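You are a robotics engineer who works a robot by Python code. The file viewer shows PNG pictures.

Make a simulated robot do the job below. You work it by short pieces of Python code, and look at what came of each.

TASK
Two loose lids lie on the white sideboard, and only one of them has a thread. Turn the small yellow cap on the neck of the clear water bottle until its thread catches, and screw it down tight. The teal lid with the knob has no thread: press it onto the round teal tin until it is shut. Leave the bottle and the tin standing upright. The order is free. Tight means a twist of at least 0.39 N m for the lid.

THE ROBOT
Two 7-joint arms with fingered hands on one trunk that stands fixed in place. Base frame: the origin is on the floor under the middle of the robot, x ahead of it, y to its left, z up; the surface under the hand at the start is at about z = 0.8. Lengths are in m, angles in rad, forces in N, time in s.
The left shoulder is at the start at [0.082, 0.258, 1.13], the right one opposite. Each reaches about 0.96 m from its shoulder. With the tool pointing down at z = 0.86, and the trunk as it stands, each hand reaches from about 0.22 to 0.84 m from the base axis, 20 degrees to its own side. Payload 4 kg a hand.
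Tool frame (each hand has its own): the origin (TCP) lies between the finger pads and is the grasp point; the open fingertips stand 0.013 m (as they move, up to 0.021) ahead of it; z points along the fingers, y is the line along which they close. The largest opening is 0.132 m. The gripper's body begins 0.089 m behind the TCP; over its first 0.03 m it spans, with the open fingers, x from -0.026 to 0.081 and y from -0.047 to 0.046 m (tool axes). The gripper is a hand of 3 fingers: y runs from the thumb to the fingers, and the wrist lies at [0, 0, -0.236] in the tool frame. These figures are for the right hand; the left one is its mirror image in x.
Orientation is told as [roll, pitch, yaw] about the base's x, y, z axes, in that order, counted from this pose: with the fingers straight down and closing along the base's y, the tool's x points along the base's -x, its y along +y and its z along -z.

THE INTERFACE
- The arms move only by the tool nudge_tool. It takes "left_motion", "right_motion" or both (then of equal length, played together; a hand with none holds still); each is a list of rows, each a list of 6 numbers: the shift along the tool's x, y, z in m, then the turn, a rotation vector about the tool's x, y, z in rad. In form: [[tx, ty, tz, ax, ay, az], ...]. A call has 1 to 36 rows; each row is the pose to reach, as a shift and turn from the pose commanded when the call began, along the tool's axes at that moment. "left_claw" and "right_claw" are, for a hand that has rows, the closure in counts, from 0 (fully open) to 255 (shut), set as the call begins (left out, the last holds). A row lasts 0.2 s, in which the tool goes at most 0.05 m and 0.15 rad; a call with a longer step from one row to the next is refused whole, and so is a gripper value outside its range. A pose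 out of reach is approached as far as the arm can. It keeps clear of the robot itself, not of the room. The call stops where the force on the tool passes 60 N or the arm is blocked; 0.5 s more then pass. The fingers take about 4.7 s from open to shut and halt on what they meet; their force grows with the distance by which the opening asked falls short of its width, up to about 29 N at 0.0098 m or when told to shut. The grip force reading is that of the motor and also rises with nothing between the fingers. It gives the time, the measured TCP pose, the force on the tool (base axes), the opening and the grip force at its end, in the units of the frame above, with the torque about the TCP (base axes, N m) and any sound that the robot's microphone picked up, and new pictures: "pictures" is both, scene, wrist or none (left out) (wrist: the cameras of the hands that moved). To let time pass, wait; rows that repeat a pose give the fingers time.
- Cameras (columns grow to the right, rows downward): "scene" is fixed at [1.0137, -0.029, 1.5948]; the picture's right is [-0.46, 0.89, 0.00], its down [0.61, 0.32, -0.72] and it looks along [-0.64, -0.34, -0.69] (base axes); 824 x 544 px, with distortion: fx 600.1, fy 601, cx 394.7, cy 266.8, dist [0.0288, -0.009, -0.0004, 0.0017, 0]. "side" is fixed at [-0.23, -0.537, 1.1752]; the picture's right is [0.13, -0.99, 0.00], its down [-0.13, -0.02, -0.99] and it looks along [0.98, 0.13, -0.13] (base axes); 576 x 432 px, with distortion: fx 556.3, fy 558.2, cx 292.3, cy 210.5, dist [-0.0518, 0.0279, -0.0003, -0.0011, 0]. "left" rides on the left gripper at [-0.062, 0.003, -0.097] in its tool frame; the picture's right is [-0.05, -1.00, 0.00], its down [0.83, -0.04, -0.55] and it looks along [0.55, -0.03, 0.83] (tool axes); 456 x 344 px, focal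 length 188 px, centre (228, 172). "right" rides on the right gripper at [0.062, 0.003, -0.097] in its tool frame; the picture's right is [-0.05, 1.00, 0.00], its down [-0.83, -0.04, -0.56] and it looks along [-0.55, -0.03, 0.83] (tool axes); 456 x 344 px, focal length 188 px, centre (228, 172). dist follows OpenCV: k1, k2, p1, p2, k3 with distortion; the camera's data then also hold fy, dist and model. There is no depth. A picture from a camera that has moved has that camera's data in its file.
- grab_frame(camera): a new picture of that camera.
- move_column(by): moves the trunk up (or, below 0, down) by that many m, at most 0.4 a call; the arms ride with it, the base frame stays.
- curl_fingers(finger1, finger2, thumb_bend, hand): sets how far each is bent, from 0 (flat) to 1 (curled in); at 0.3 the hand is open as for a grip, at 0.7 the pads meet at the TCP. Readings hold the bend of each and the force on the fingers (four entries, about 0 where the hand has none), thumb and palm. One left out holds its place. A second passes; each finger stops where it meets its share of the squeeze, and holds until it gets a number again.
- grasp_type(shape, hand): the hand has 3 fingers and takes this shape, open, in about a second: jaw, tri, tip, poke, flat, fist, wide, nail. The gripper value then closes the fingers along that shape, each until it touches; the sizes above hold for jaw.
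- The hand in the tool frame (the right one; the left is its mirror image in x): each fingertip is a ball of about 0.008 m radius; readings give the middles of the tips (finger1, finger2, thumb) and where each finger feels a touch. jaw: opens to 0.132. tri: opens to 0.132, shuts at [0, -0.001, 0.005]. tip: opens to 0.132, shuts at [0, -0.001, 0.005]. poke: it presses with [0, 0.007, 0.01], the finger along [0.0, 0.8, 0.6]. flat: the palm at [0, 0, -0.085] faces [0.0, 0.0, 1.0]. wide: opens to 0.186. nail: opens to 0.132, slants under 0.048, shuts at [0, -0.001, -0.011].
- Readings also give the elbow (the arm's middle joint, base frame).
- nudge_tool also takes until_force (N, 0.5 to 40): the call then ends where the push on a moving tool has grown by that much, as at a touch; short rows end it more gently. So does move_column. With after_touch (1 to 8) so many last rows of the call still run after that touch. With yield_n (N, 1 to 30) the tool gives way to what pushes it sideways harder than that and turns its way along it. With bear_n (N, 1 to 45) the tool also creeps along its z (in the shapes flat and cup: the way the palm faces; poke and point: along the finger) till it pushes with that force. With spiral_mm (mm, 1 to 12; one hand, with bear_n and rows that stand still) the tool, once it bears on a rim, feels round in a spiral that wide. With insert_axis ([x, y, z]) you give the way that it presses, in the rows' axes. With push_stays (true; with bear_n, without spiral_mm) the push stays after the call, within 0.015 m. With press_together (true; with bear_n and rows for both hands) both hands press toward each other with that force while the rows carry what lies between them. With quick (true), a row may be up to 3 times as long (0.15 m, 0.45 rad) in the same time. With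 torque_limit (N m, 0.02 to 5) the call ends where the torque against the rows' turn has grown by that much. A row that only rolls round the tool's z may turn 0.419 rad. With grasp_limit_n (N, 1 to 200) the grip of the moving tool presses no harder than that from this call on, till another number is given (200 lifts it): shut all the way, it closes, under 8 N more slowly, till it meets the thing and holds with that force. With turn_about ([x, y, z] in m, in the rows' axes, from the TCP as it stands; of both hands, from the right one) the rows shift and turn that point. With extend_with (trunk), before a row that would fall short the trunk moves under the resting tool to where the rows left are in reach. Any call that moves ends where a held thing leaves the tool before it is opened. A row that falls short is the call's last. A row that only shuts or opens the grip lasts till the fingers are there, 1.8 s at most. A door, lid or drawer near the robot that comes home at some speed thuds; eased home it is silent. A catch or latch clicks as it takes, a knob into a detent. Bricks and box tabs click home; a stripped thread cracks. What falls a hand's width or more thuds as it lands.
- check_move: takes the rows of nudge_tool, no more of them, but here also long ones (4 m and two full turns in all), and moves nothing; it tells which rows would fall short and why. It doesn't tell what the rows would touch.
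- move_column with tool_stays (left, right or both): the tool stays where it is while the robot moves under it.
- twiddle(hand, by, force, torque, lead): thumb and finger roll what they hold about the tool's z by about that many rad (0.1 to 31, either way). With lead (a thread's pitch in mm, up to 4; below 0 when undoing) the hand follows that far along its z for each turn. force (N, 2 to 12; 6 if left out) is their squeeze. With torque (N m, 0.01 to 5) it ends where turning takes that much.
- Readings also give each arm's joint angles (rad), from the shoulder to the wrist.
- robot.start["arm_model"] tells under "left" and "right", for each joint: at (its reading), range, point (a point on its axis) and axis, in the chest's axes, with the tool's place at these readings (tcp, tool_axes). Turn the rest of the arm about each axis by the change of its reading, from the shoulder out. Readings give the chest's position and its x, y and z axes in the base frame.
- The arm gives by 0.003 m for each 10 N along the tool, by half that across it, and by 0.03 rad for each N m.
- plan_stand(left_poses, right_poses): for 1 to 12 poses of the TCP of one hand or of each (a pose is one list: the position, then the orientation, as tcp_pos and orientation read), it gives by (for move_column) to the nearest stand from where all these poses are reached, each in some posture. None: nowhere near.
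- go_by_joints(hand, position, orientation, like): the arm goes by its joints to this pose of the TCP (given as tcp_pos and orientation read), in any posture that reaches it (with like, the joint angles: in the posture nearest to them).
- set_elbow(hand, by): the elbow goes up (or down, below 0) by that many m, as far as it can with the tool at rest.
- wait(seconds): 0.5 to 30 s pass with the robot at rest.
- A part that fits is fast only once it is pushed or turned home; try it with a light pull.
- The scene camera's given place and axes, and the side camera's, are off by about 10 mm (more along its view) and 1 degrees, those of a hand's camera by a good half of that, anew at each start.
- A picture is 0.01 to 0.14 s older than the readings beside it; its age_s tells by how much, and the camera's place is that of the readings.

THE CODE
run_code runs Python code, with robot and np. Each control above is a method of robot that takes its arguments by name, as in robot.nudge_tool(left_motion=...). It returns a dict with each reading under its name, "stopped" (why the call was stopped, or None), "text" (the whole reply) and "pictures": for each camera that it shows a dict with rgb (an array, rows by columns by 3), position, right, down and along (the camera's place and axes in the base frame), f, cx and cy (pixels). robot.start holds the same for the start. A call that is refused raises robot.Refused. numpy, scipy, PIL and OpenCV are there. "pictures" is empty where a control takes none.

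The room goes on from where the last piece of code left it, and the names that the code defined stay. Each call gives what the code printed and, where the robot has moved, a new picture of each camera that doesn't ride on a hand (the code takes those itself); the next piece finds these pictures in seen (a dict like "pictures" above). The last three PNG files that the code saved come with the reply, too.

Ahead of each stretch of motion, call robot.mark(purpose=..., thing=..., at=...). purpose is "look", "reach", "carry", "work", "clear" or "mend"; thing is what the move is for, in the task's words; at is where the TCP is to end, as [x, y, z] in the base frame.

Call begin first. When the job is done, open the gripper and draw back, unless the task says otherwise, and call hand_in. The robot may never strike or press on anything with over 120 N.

Request:
begin()

```text
The code runs in /workdir/runs/start0.
time: 0.0
left_tcp_pos: [0.4885, -0.0389, 1.1983]
left_orientation: [0.0, 0.001, -0.001]
left_ft_force: [0.3, 0.1, 1.3]
left_moment: [0.01, 0.01, -0.02]
left_gripper_width: 0.1321
left_grip_force: 0.0
left_shape: jaw
left_bend: [0.3, 0.3, 0.3]
left_finger forces: [0.0, 0.0, 0.0, 0.0, 0.0, 0.0]
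left_fingertips: [[-0.012, 0.0739, 0.0046], [0.0131, 0.0733, 0.0054], [-0.0004, -0.0749, 0.0035]]
left_joint angles: [2.295, 0.199, -1.45, 1.244, -1.15, 1.918, -0.419]
left_elbow: [0.3755, 0.2949, 1.2994]
right_tcp_pos: [0.3644, -0.4892, 1.2377]
right_orientation: [0.002, 0.002, 0.001]
right_ft_force: [0.5, 0.2, 0.1]
right_moment: [0.02, -0.02, 0.01]
right_gripper_width: 0.1319
right_grip_force: 0.1
right_shape: jaw
right_bend: [0.3, 0.3, 0.3]
right_finger forces: [0.0, 0.0, 0.0, 0.0, 0.0, 0.0]
right_fingertips: [[0.0124, 0.0737, 0.0046], [-0.0121, 0.0744, 0.0051], [0.0006, -0.0757, 0.0036]]
right_joint angles: [0.681, 2.192, -0.049, 1.635, -0.942, 1.955, 1.597]
right_elbow: [0.0199, -0.5339, 1.3206]
trunk travel left (down, up): [-0.17, 0.291]
chest position: [0.0461, -0.0023, 1.1378]
chest axes: [[0.9757, 0.0002, -0.2193], [0.0002, 1.0, 0.0019], [0.2193, -0.0019, 0.9757]]
at 0 s; pictures: scene, side
```

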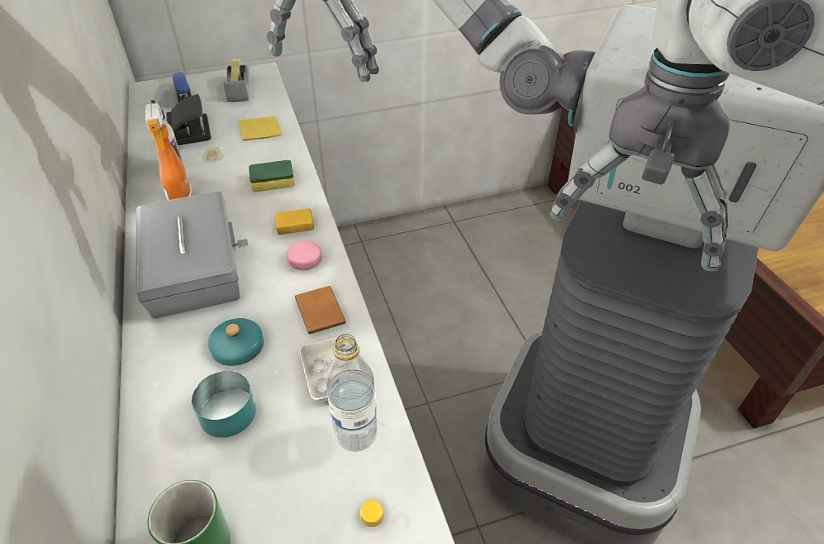

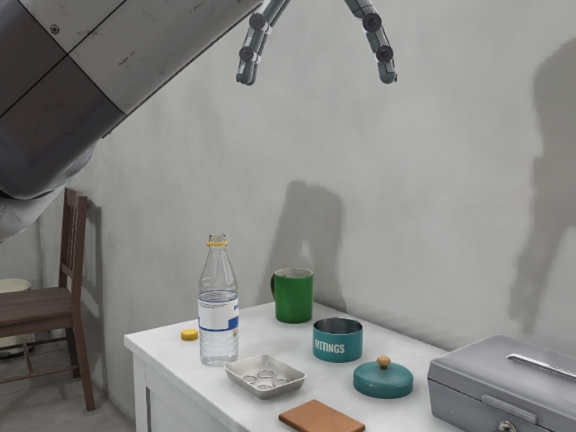

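```python
import numpy as np, cv2, json
from PIL import Image
print(robot.start.keys())
print(robot.start['arm_model'])
P={}
for c in ['scene','side','left','right']:
    r=robot.grab_frame(camera=c)
    P[c]=r['pictures'][c]
    print(c,{k:v for k,v in P[c].items() if k!='rgb'})
def save(img,name,box=None,s=3):
    if box is not None:
        img=img[box[1]:box[3],box[0]:box[2]]
    im=cv2.resize(np.ascontiguousarray(img),None,fx=s,fy=s,interpolation=cv2.INTER_CUBIC)
    Image.fromarray(im).save(name)
save(P['left']['rgb'],'l.png',s=2)
save(P['right']['rgb'],'r.png',s=2)
save(P['scene']['rgb'],'s.png',box=(140,280,440,544),s=4)
```

```text
dict_keys(['stopped', 'text', 'time', 'left_tcp_pos', 'left_orientation', 'left_ft_force', 'left_moment', 'left_gripper_width', 'left_grip_force', 'left_shape', 'left_bend', 'left_finger forces', 'left_fingertips', 'left_joint angles', 'left_elbow', 'right_tcp_pos', 'right_orientation', 'right_ft_force', 'right_moment', 'right_gripper_width', 'right_grip_force', 'right_shape', 'right_bend', 'right_finger forces', 'right_fingertips', 'right_joint angles', 'right_elbow', 'trunk travel left (down, up)', 'chest position', 'chest axes', 'pictures', 'arm_model'])
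{'left': {'at': [2.29424, 0.19827, -1.45037, 1.24407, -1.14982, 1.91742, -0.4194], 'range': [[-1.15192, 2.96706], [-0.40143, 2.56563], [-2.56563, 2.56563], [0.03491, 2.51327], [-2.86234, 2.86234], [-2.00713, 2.00713], [-3.00197, 3.00197]], 'point': [[0.0357, 0.1868, -0.0001], [0.0357, 0.2604, -0.0003], [0.1104, 0.2805, 0.0661], [0.2866, 0.2969, 0.228], [0.3433, 0.2104, 0.2951], [0.3606, -0.0333, 0.388], [0.3728, -0.0335, 0.3344]], 'axis': [[-0.0004, -1.0, 0.0019], [-0.6648, 0.0017, 0.7471], [-0.7325, -0.1979, -0.6514], [0.6776, -0.1194, -0.7257], [-0.2975, 0.8579, -0.4189], [0.8908, 0.4073, 0.2015], [-0.222, 0.0031, 0.975]], 'slides': [False, False, False, False, False, False, False], 'tcp': [0.413, -0.0341, 0.1576], 'tool_axes': [[-0.975, -0.0001, -0.222], [0.0006, 1.0, -0.0031], [0.222, -0.0031, -0.975]]}, 'right': {'at': [0.68155, 2.19178, -0.04939, 1.63572, -0.94178, 1.95442, 1.59628], 'range': [[-1.15192, 2.96706], [-0.40143, 2.56563], [-2.56563, 2.56563], [0.03491, 2.51327], [-2.86234, 2.86234], [-2.00713, 2.00713], [-3.00197, 3.00197]], 'point': [[0.0356, -0.1825, 0.0006], [0.0355, -0.256, 0.0007], [-0.002, -0.3388, 0.0468], [-0.0645, -0.5328, 0.1732], [0.0234, -0.5554, 0.2566], [0.2297, -0.484, 0.4005], [0.2419, -0.4842, 0.3469]], 'axis': [[-0.0004, -1.0, 0.0019], [-0.7743, -0.0009, -0.6329], [-0.3686, -0.8123, 0.452], [-0.4756, 0.5826, 0.6591], [0.821, 0.0248, 0.5704], [-0.0243, 0.9997, -0.0085], [0.2216, -0.0029, -0.9751]], 'slides': [False, False, False, False, False, False, False], 'tcp': [0.2821, -0.4847, 0.17], 'tool_axes': [[-0.9751, 0.0, -0.2217], [0.0006, 1.0, -0.0028], [0.2216, -0.0029, -0.9751]]}}
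scene {'position': array([ 1.0137, -0.029 ,  1.5948]), 'right': array([-0.4649,  0.8854,  0.    ]), 'down': array([ 0.6107,  0.3206, -0.7241]), 'along': array([-0.6411, -0.3366, -0.6897]), 'f': 600.1, 'cx': 394.7, 'cy': 266.8, 'fy': 601.0, 'dist': array([ 0.0288, -0.009 , -0.0004,  0.0017,  0.    ]), 'model': 'radial', 'age_s': 0.108}
side {'position': array([-0.23  , -0.537 ,  1.1752]), 'right': array([ 0.1328, -0.9911,  0.    ]), 'down': array([-0.1322, -0.0177, -0.9911]), 'along': array([ 0.9823,  0.1316, -0.1334]), 'f': 556.3, 'cx': 292.3, 'cy': 210.5, 'fy': 558.2, 'dist': array([-0.0518,  0.0279, -0.0003, -0.0011,  0.    ]), 'model': 'radial', 'age_s': 0.084}
left {'position': array([ 0.5514, -0.0351,  1.2955]), 'right': array([ 5.240e-02, -9.987e-01, -3.000e-04]), 'down': array([-0.829 , -0.0437,  0.5575]), 'along': array([-0.5568, -0.029 , -0.8301]), 'f': 187.7, 'cx': 228.0, 'cy': 172.0, 'age_s': 0.045}
right {'position': array([ 0.3022, -0.4866,  1.3359]), 'right': array([0.0525, 0.9986, 0.0028]), 'down': array([ 0.8313, -0.0453,  0.5539]), 'along': array([ 0.5533, -0.0268, -0.8325]), 'f': 187.7, 'cx': 228.0, 'cy': 172.0, 'age_s': 0.034}
at 0 s; pictures: l.png, r.png, s.png
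```

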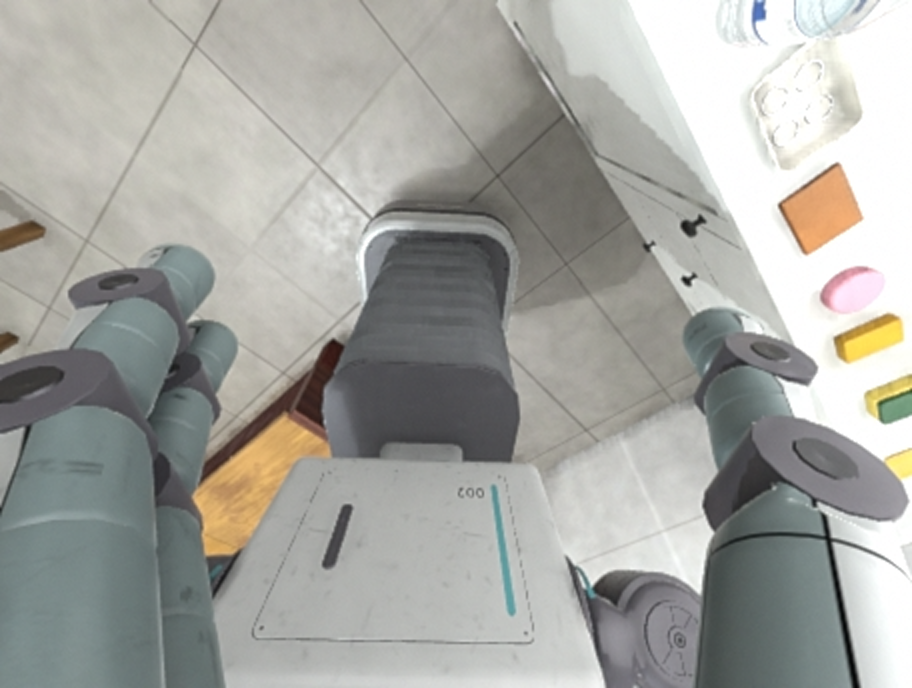

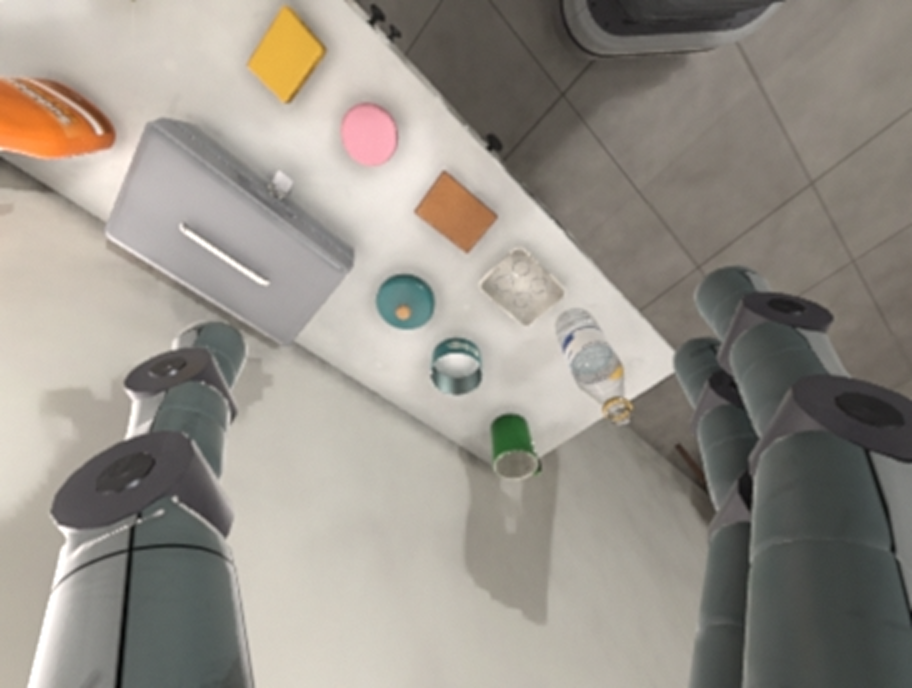

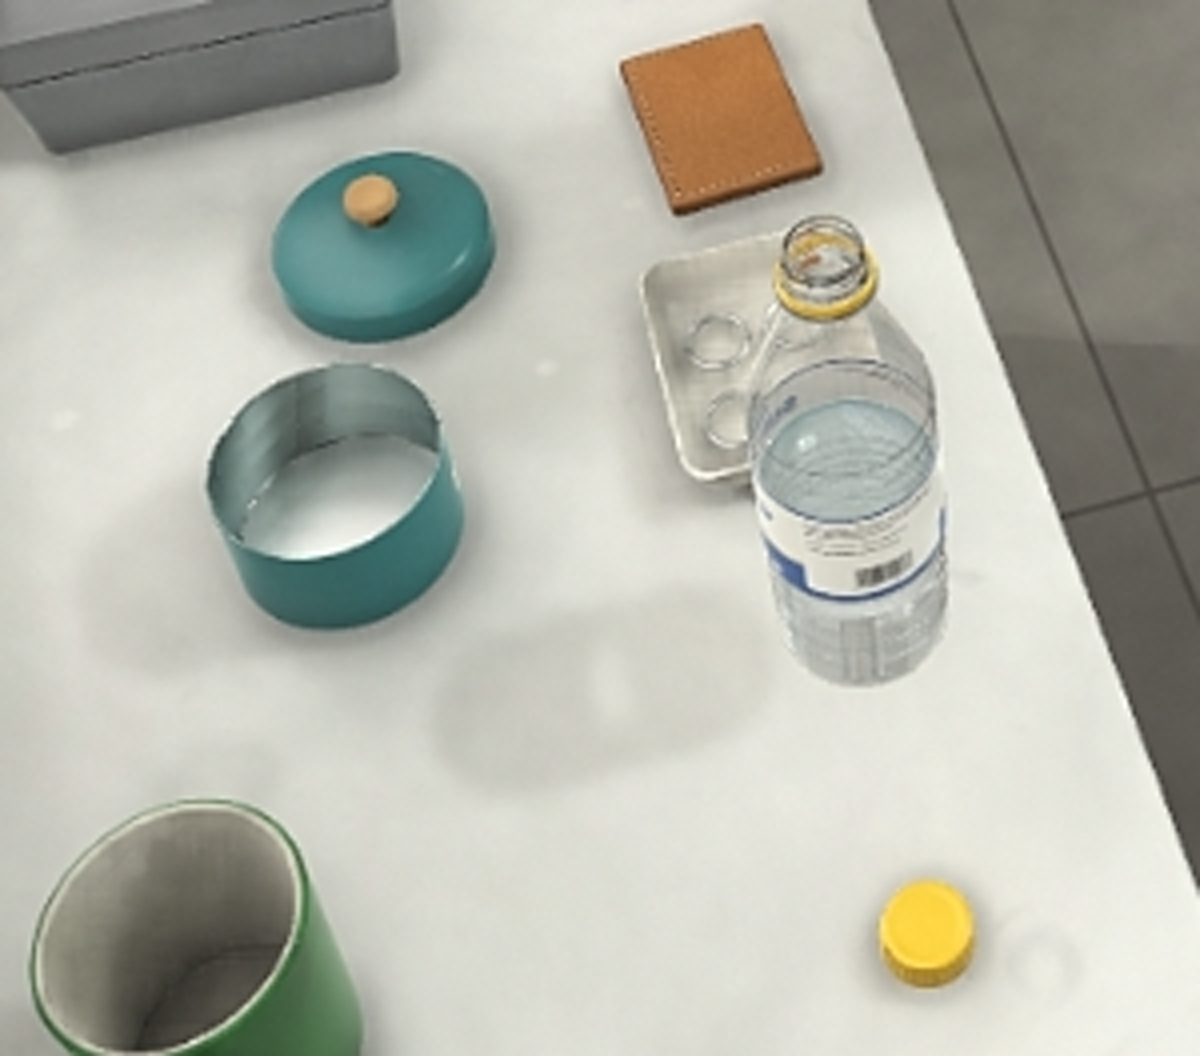

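```python
save(P['side']['rgb'],'a.png',box=(160,220,440,432),s=5)
save(P['right']['rgb'],'b.png',box=(170,80,350,250),s=7)
save(P['scene']['rgb'],'c.png',box=(240,0,760,300),s=3)
```

```text
at 0 s; pictures: a.png, b.png, c.png
```

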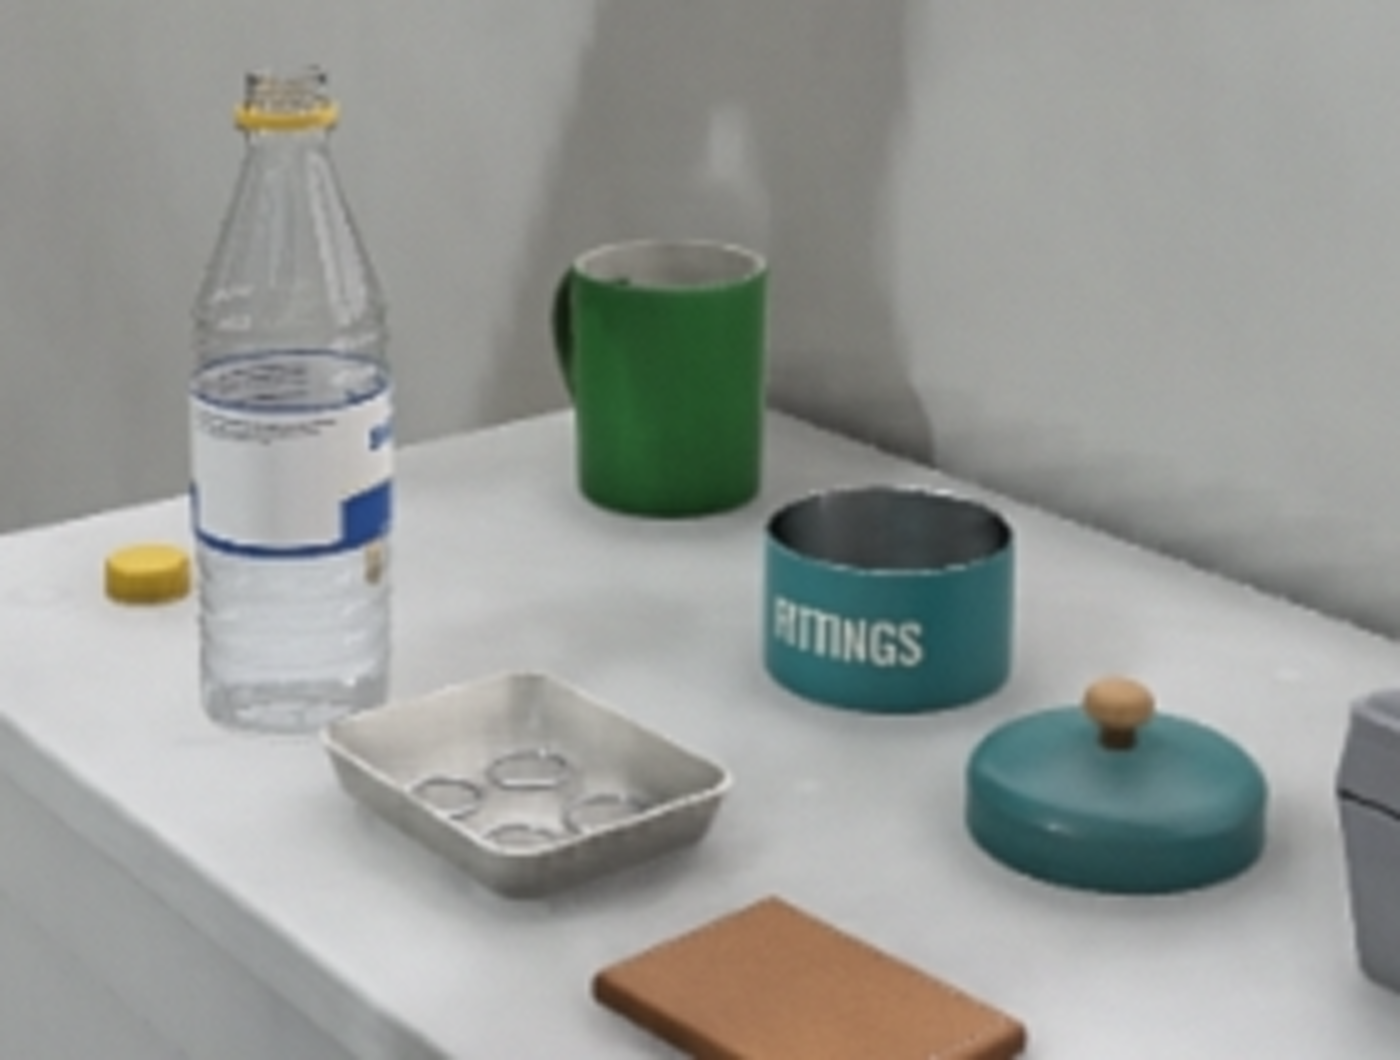

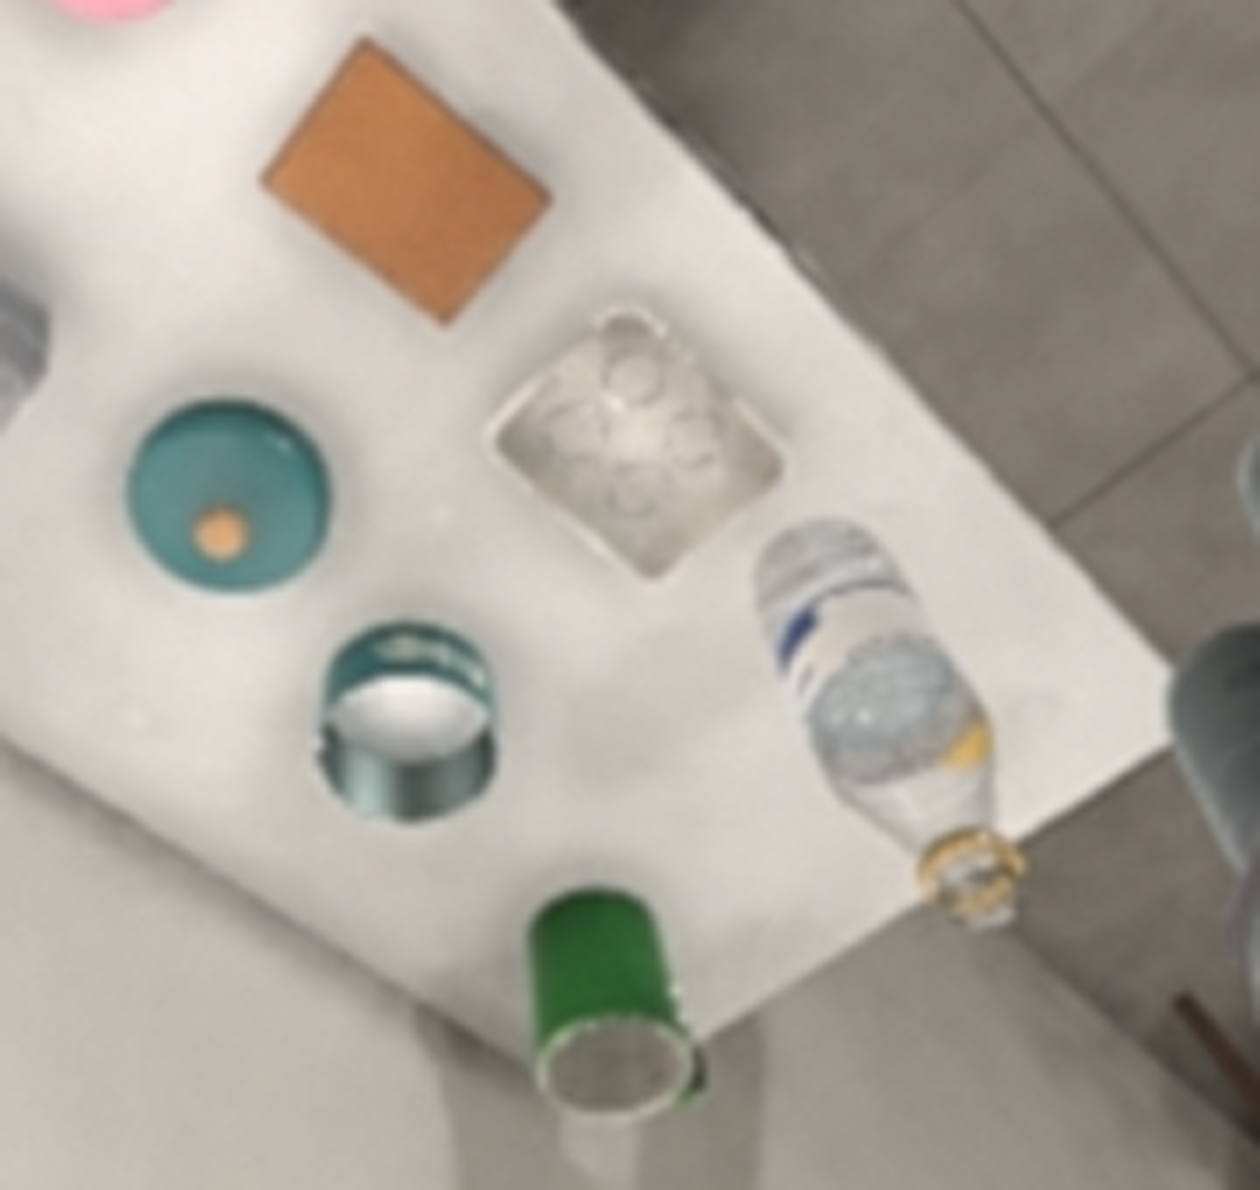

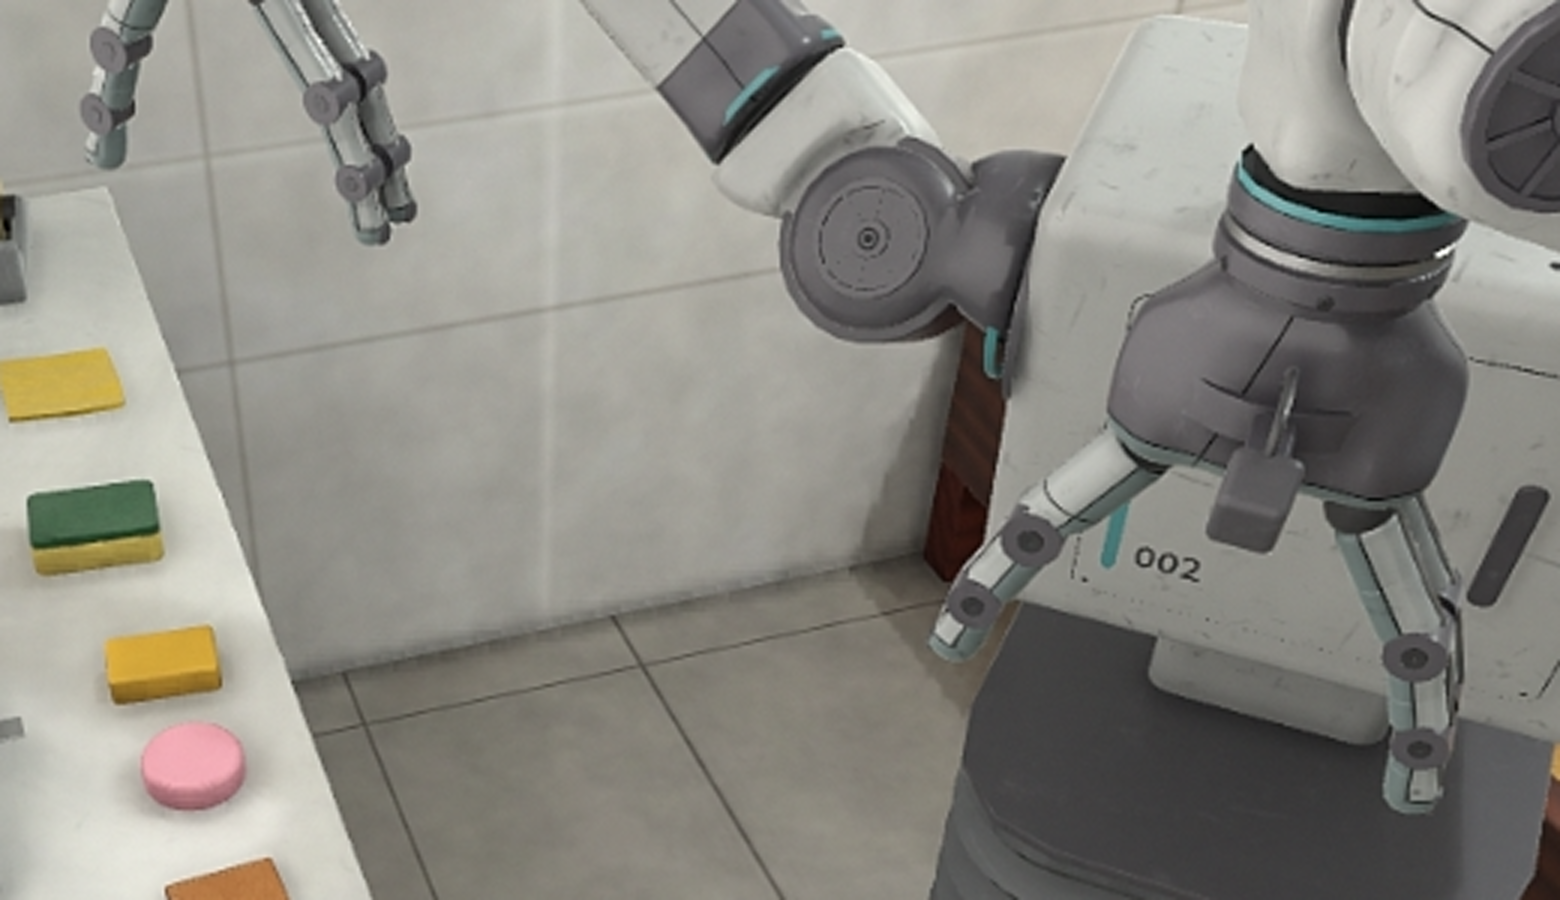

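```python
save(P['side']['rgb'],'a.png',box=(220,0,420,100),s=7)
save(P['left']['rgb'],'b.png',box=(330,0,456,220),s=6)
save(P['right']['rgb'],'c.png',box=(0,0,456,344),s=3)
```

```text
at 0 s; pictures: a.png, b.png, c.png
```

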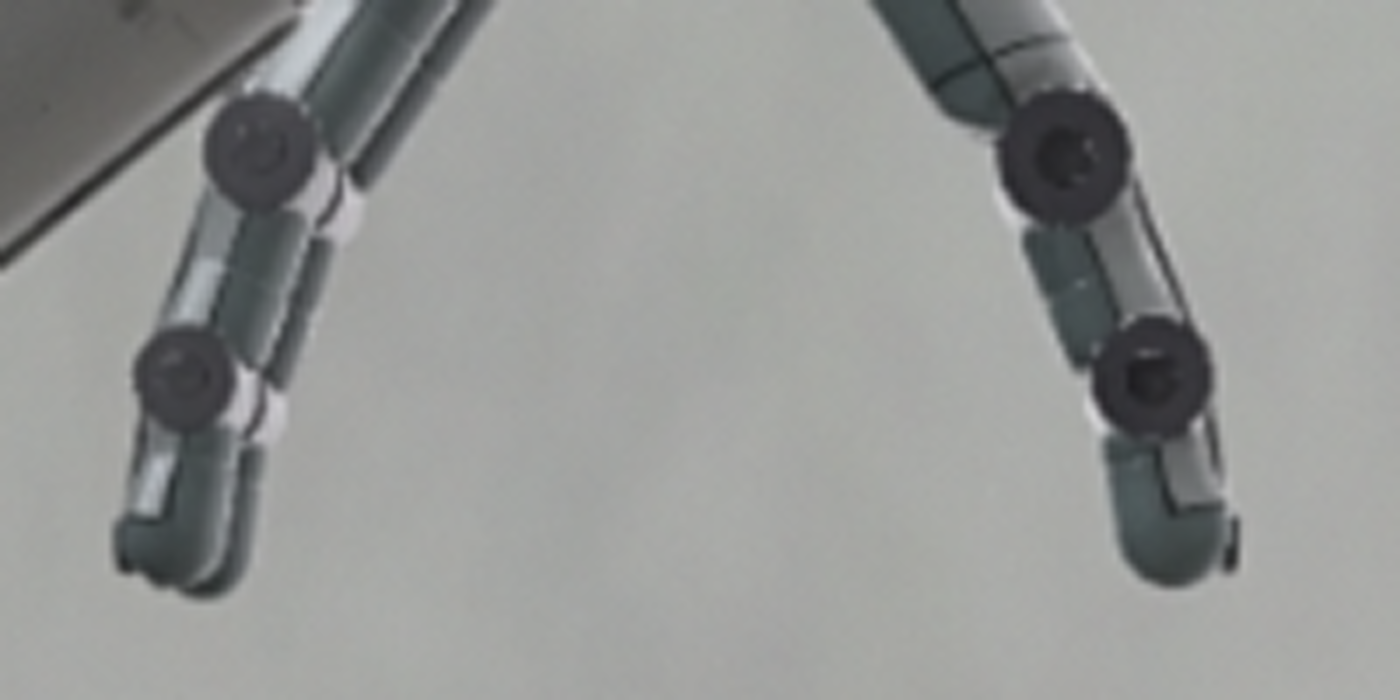

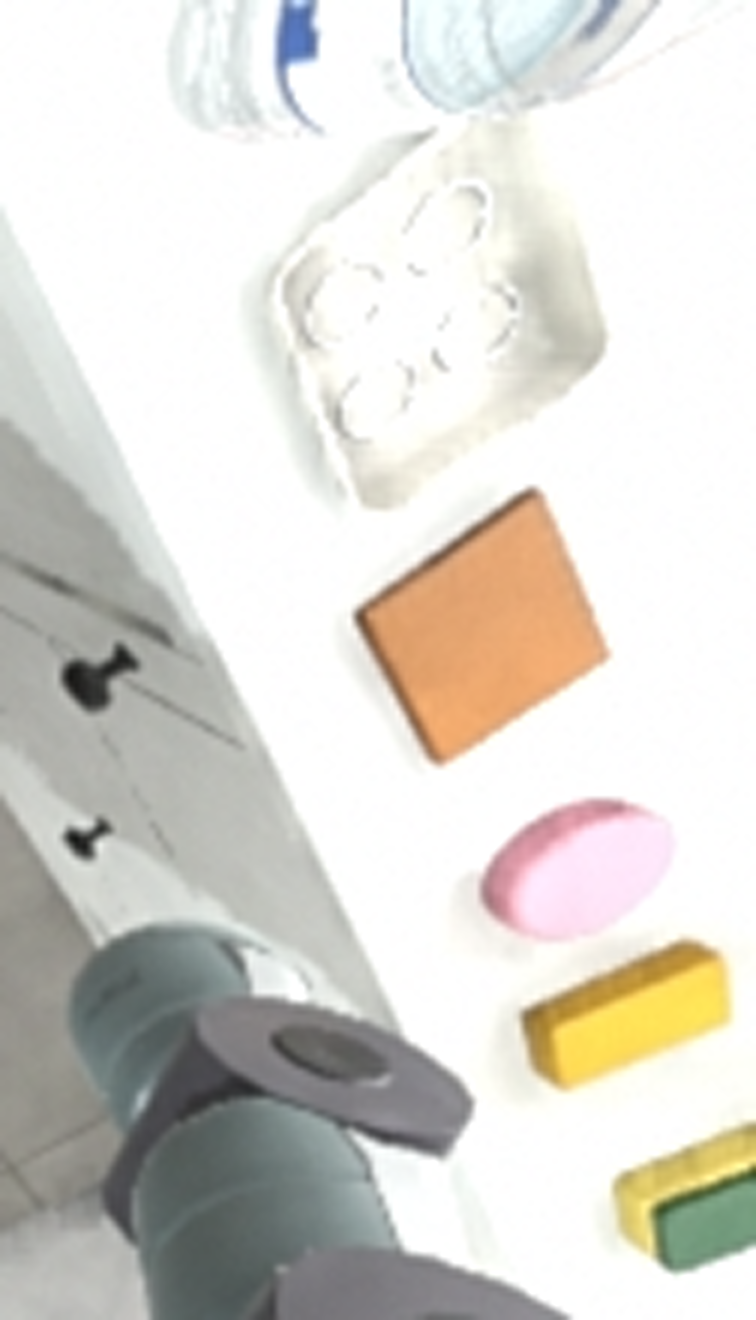

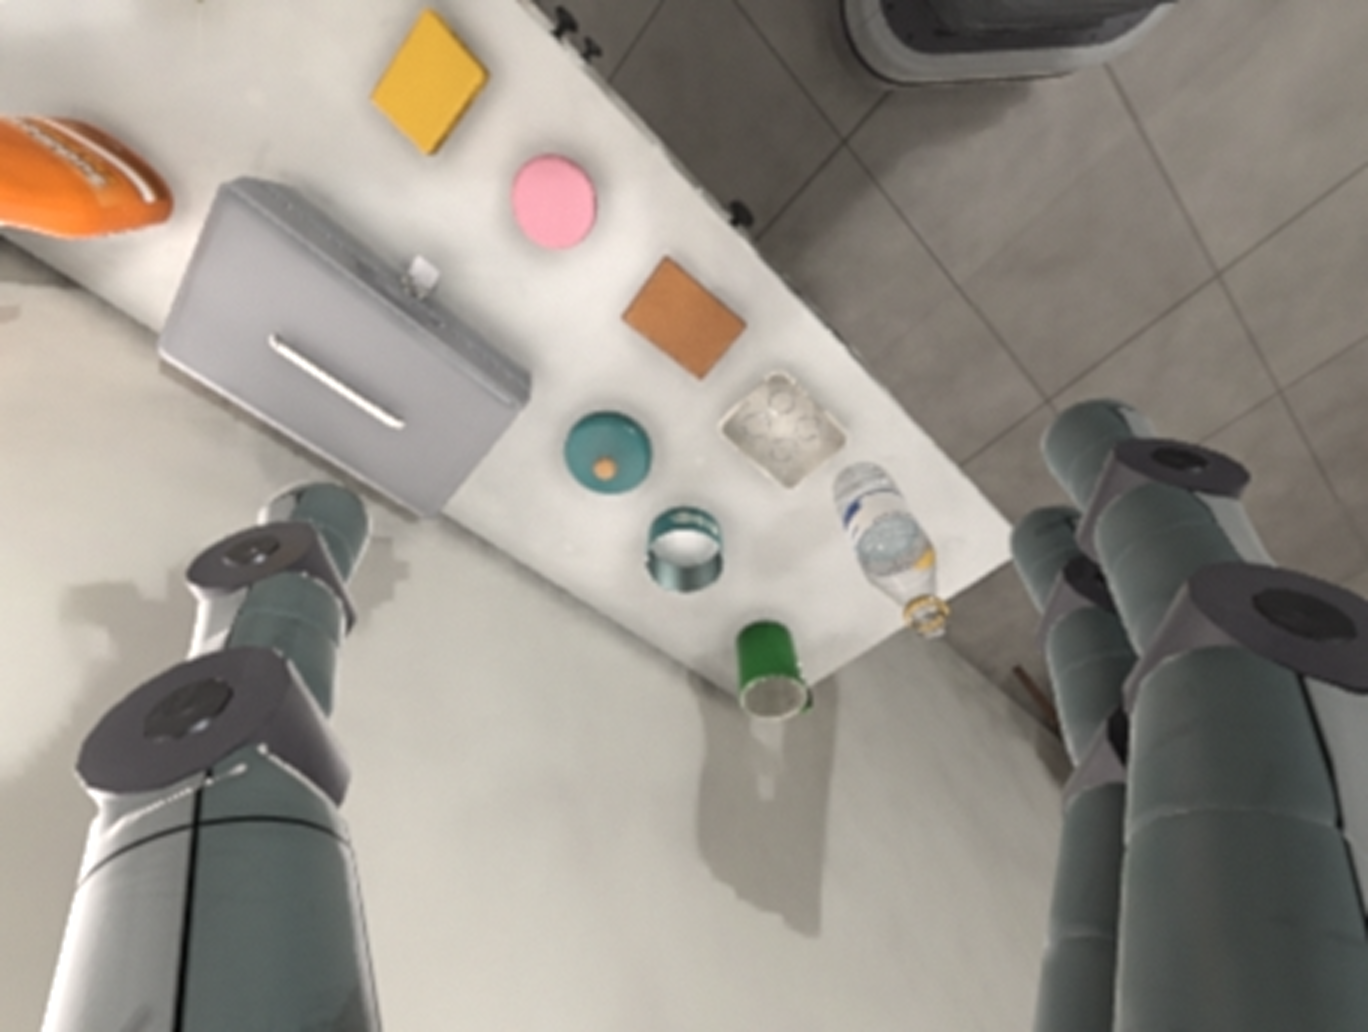

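```python
from scipy.spatial.transform import Rotation as Rot
from scipy.optimize import least_squares
np.set_printoptions(precision=4,suppress=True,linewidth=160)
R0=np.diag([-1.,1,-1])
def ori2R(o): return Rot.from_euler('xyz',o).as_matrix()@R0
def R2ori(R): return Rot.from_matrix(R@R0).as_euler('xyz')
def camR(c):
    M=np.array([c['right'],c['down'],c['along']],float).T
    u,s,vt=np.linalg.svd(M); return u@vt
def corr(c,d):
    R=camR(c); return np.array(c['position'])+R@d[:3], R@Rot.from_rotvec(d[3:6]).as_matrix()
def proj(c,X,d=np.zeros(6)):
    p,R=corr(c,d); q=(np.atleast_2d(X)-p)@R
    x=q[:,0]/q[:,2]; y=q[:,1]/q[:,2]
    if 'dist' in c:
        k1,k2,p1,p2,k3=c['dist']; r2=x*x+y*y; g=1+k1*r2+k2*r2**2+k3*r2**3
        x,y=x*g+2*p1*x*y+p2*(r2+2*x*x), y*g+p1*(r2+2*y*y)+2*p2*x*y
    return np.c_[c['f']*x+c['cx'],c.get('fy',c['f'])*y+c['cy']]
def ray(c,uv,d=np.zeros(6)):
    p,R=corr(c,d)
    K=np.array([[c['f'],0,c['cx']],[0,c.get('fy',c['f']),c['cy']],[0,0,1.]])
    xy=cv2.undistortPoints(np.array([[uv]],float),K,np.array(c.get('dist',np.zeros(5)),float))[0,0]
    v=R@np.r_[xy,1]; return p,v/np.linalg.norm(v)
def onz(c,uv,z,d=np.zeros(6)):
    p,v=ray(c,uv,d); return p+v*(z-p[2])/v[2]
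def tips(r,h):
    return np.array(r[h+'_tcp_pos'])+np.array(r[h+'_fingertips'])@ori2R(r[h+'_orientation']).T
S=robot.start
known={}
for h in ['left','right']:
    for n,t in zip(['f1','f2','th'],tips(S,h)): known[h[0]+n+'0']=t
obs=[]
def add(cn,c,box,s,pts,sig=0.6):
    for n,uv in pts.items():
        sg=sig if len(uv)==2 else uv[2]
        obs.append((cn,c,n,np.array(box[:2])+np.array(uv[:2])/s,sg))
add('scene',P['scene'],(140,280),4,dict(knob=(371,199),tin=(327,461),wA=(621,63),wB=(762,22),wC=(822,163),wD=(675,205),mouth=(824,250),cap=(927,925),mug=(168,928,1.5),s1=(545,368),s2=(65,420),ring=(826,277)))
add('side',P['side'],(160,220),5,dict(knob=(1119,703),tin=(890,529),mouth=(287,76),cap=(147,558),mug=(670,264),s1=(806,785),s2=(1288,673),wD=(773,897),wC=(594,978),wA=(1026,1028),ring=(287,116)))
add('right',P['right'],(170,80),7,dict(knob=(221,533),tin=(408,748),mug=(614,1066),s1=(440,512),s2=(137,716),wB=(366,39),wC=(553,198),wD=(446,326),wA=(260,181),ring=(972,873)),0.5)
add('right',P['right'],(0,0),3,dict(pink=(553,202),yel=(426,81),rth0=(318,526,2),rf10=(1097,447,2),rf20=(1056,547,2)),0.6)
add('scene',P['scene'],(240,0),3,dict(pink=(193,758),yel=(161,654),rth0=(105,149,1),rf20=(372,225,1),rf10=(399,206,1),lth0=(954,635,1),lf10=(1411,786,1)))
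add('side',P['side'],(220,0),7,dict(rth0=(1172,535,1),rf10=(170,535,1),rf20=(203,550,1)))
add('left',P['left'],(330,0),6,dict(wC=(364,615),wD=(538,490),wA=(610,655),wB=(442,765),pink=(590,876),yel=(640,1020),lth0=(155,1003,2)),0.6)
add('left',P['left'],(0,0),2,dict(lf10=(178,277,2),lf20=(209,347,2)))
CAMS=['scene','side','left','right']
pri={'scene':np.r_[.008,.008,.015,[.015]*3],'side':np.r_[.008,.008,.015,[.015]*3],'left':np.r_[.004,.004,.006,[.009]*3],'right':np.r_[.004,.004,.006,[.009]*3]}
def BA(verbose=True,planes=[('s1','s2'),('wA','wB'),('wB','wC'),('wC','wD')]):
    names=sorted({o[2] for o in obs if o[2] not in known})
    x0=np.zeros(24+3*len(names))
    for i,n in enumerate(names):
        o=[o for o in obs if o[2]==n][0]; x0[24+3*i:27+3*i]=onz(o[1],o[3],0.83)
    def unpack(x):
        D={c:x[6*i:6*i+6] for i,c in enumerate(CAMS)}
        X=dict(known); X.update({n:x[24+3*i:27+3*i] for i,n in enumerate(names)}); return D,X
    def f(x):
        D,X=unpack(x); r=[]
        for cn,c,n,uv,sg in obs: r+=list((proj(c,X[n],D[cn])[0]-uv)/sg)
        for c in CAMS: r+=list(D[c]/pri[c])
        for a,b in planes: r.append((X[a][2]-X[b][2])/0.0007)
        return np.array(r)
    s=least_squares(f,x0,loss='soft_l1',f_scale=2); D,X=unpack(s.x)
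    cov=np.sqrt(np.diag(np.linalg.inv(s.jac.T@s.jac)))
    if verbose:
        for c in CAMS: print(c,D[c])
        for i,n in enumerate(names): print(n,X[n],cov[24+3*i:27+3*i])
        for cn,c,n,uv,sg in obs:
            e=proj(c,X[n],D[cn])[0]-uv
            if np.linalg.norm(e)>1.5*sg: print('res',cn,n,e)
    return D,X
D,X=BA()
```

```text
scene [ 0.0043 -0.0014  0.0036  0.0002 -0.015   0.0113]
side [ 0.0018 -0.0018 -0.0036 -0.0089  0.0101 -0.004 ]
left [ 0.0021  0.0007  0.0114 -0.006  -0.0078  0.0047]
right [-0.0019 -0.0048  0.008  -0.0014 -0.0006 -0.0102]
cap [ 0.7163 -0.2323  0.8109] [0.0024 0.0016 0.0032]
knob [ 0.5677 -0.5797  0.838 ] [0.0021 0.002  0.0023]
mouth [ 0.621  -0.3129  1.0112] [0.0019 0.0014 0.002 ]
mug [ 0.8512 -0.4096  0.8941] [0.0024 0.0023 0.0032]
pink [ 0.3384 -0.5954  0.8175] [0.0024 0.0024 0.0031]
ring [ 0.6217 -0.3125  0.9987] [0.0017 0.0014 0.0019]
s1 [ 0.5837 -0.486   0.7991] [0.0022 0.0019 0.0026]
s2 [ 0.6921 -0.6431  0.7991] [0.0023 0.0026 0.0027]
tin [ 0.6808 -0.5057  0.8478] [0.0021 0.0021 0.0026]
wA [ 0.4328 -0.5524  0.8064] [0.0022 0.0019 0.0023]
wB [ 0.3833 -0.5085  0.8068] [0.0023 0.0019 0.0023]
wC [ 0.4437 -0.4394  0.8068] [0.0021 0.0016 0.0022]
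wD [ 0.493  -0.4825  0.8071] [0.0021 0.0017 0.0022]
yel [ 0.2592 -0.6749  0.8159] [0.0028 0.003  0.0037]
at 0 s; pictures: none, as the robot has not moved
```

```python
def circ(c,r,z,n=72):
    a=np.linspace(0,2*np.pi,n); return np.c_[c[0]+r*np.cos(a),c[1]+r*np.sin(a),np.full(n,z)]
def overlay(c,d,curves,box,s,name,col=(255,0,0)):
    im=cv2.resize(np.ascontiguousarray(c['rgb'][box[1]:box[3],box[0]:box[2]]),None,fx=s,fy=s,interpolation=cv2.INTER_CUBIC)
    for cu in curves:
        uv=(proj(c,cu,d)-np.array(box[:2]))*s
        for u in uv:
            if np.all(np.abs(u)<1e4): cv2.circle(im,(int(round(u[0])),int(round(u[1]))),1,col,-1)
    if name: Image.fromarray(im).save(name)
    return im
ZT=0.7995
B=X['ring']
curves=[circ(X['cap'],0.0165,ZT,24),circ(X['cap'],0.0165,ZT+0.013,24),
 circ(X['tin'],0.042,ZT),circ(X['tin'],0.042,0.848),
 circ(X['knob'],0.0445,ZT),circ(X['knob'],0.0445,ZT+0.016),circ(X['knob'],0.0105,0.838,24),
 circ(B,0.031,ZT),circ(B,0.032,0.86),circ(B,0.032,0.912),circ(B,0.031,0.935),circ(B,0.0165,0.9987,24),circ(B,0.013,1.0112,24)]
overlay(P['side'],D['side'],curves,(160,220,440,432),5,'a.png')
overlay(P['scene'],D['scene'],curves,(180,300,410,544),5,'b.png')
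# table outline
for uv in [(275,62),(454,544),(130,85),(116,544)]: print(onz(P['scene'],uv,ZT,D['scene']))
for uv in [(124,336),(297,296)]: print(onz(P['side'],uv,ZT,D['side']))
for uv in [(486,440),(625,305),(792,465),(652,582)]: print('tray',onz(P['right'],np.array([170,80])+np.array(uv)/7,0.825,D['right']))
for uv in [(137,288),(236,272),(222,192),(136,207)]: print('box',onz(P['scene'],uv,0.89,D['scene']))
```

```text
[-0.3451 -1.1657  0.7995]
[ 0.7001 -0.1208  0.7995]
[-0.0429 -1.4498  0.7995]
[ 0.9011 -0.5096  0.7995]
[ 0.7053 -0.1094  0.7995]
[ 1.0039 -0.3985  0.7995]
tray [ 0.5364 -0.4672  0.825 ]
tray [ 0.4812 -0.4123  0.825 ]
tray [ 0.5534 -0.3389  0.825 ]
tray [ 0.6084 -0.3942  0.825 ]
box [ 0.5983 -0.7406  0.89  ]
box [ 0.494  -0.6183  0.89  ]
box [ 0.3263 -0.7875  0.89  ]
box [ 0.4384 -0.9041  0.89  ]
at 0 s; pictures: a.png, b.png
```

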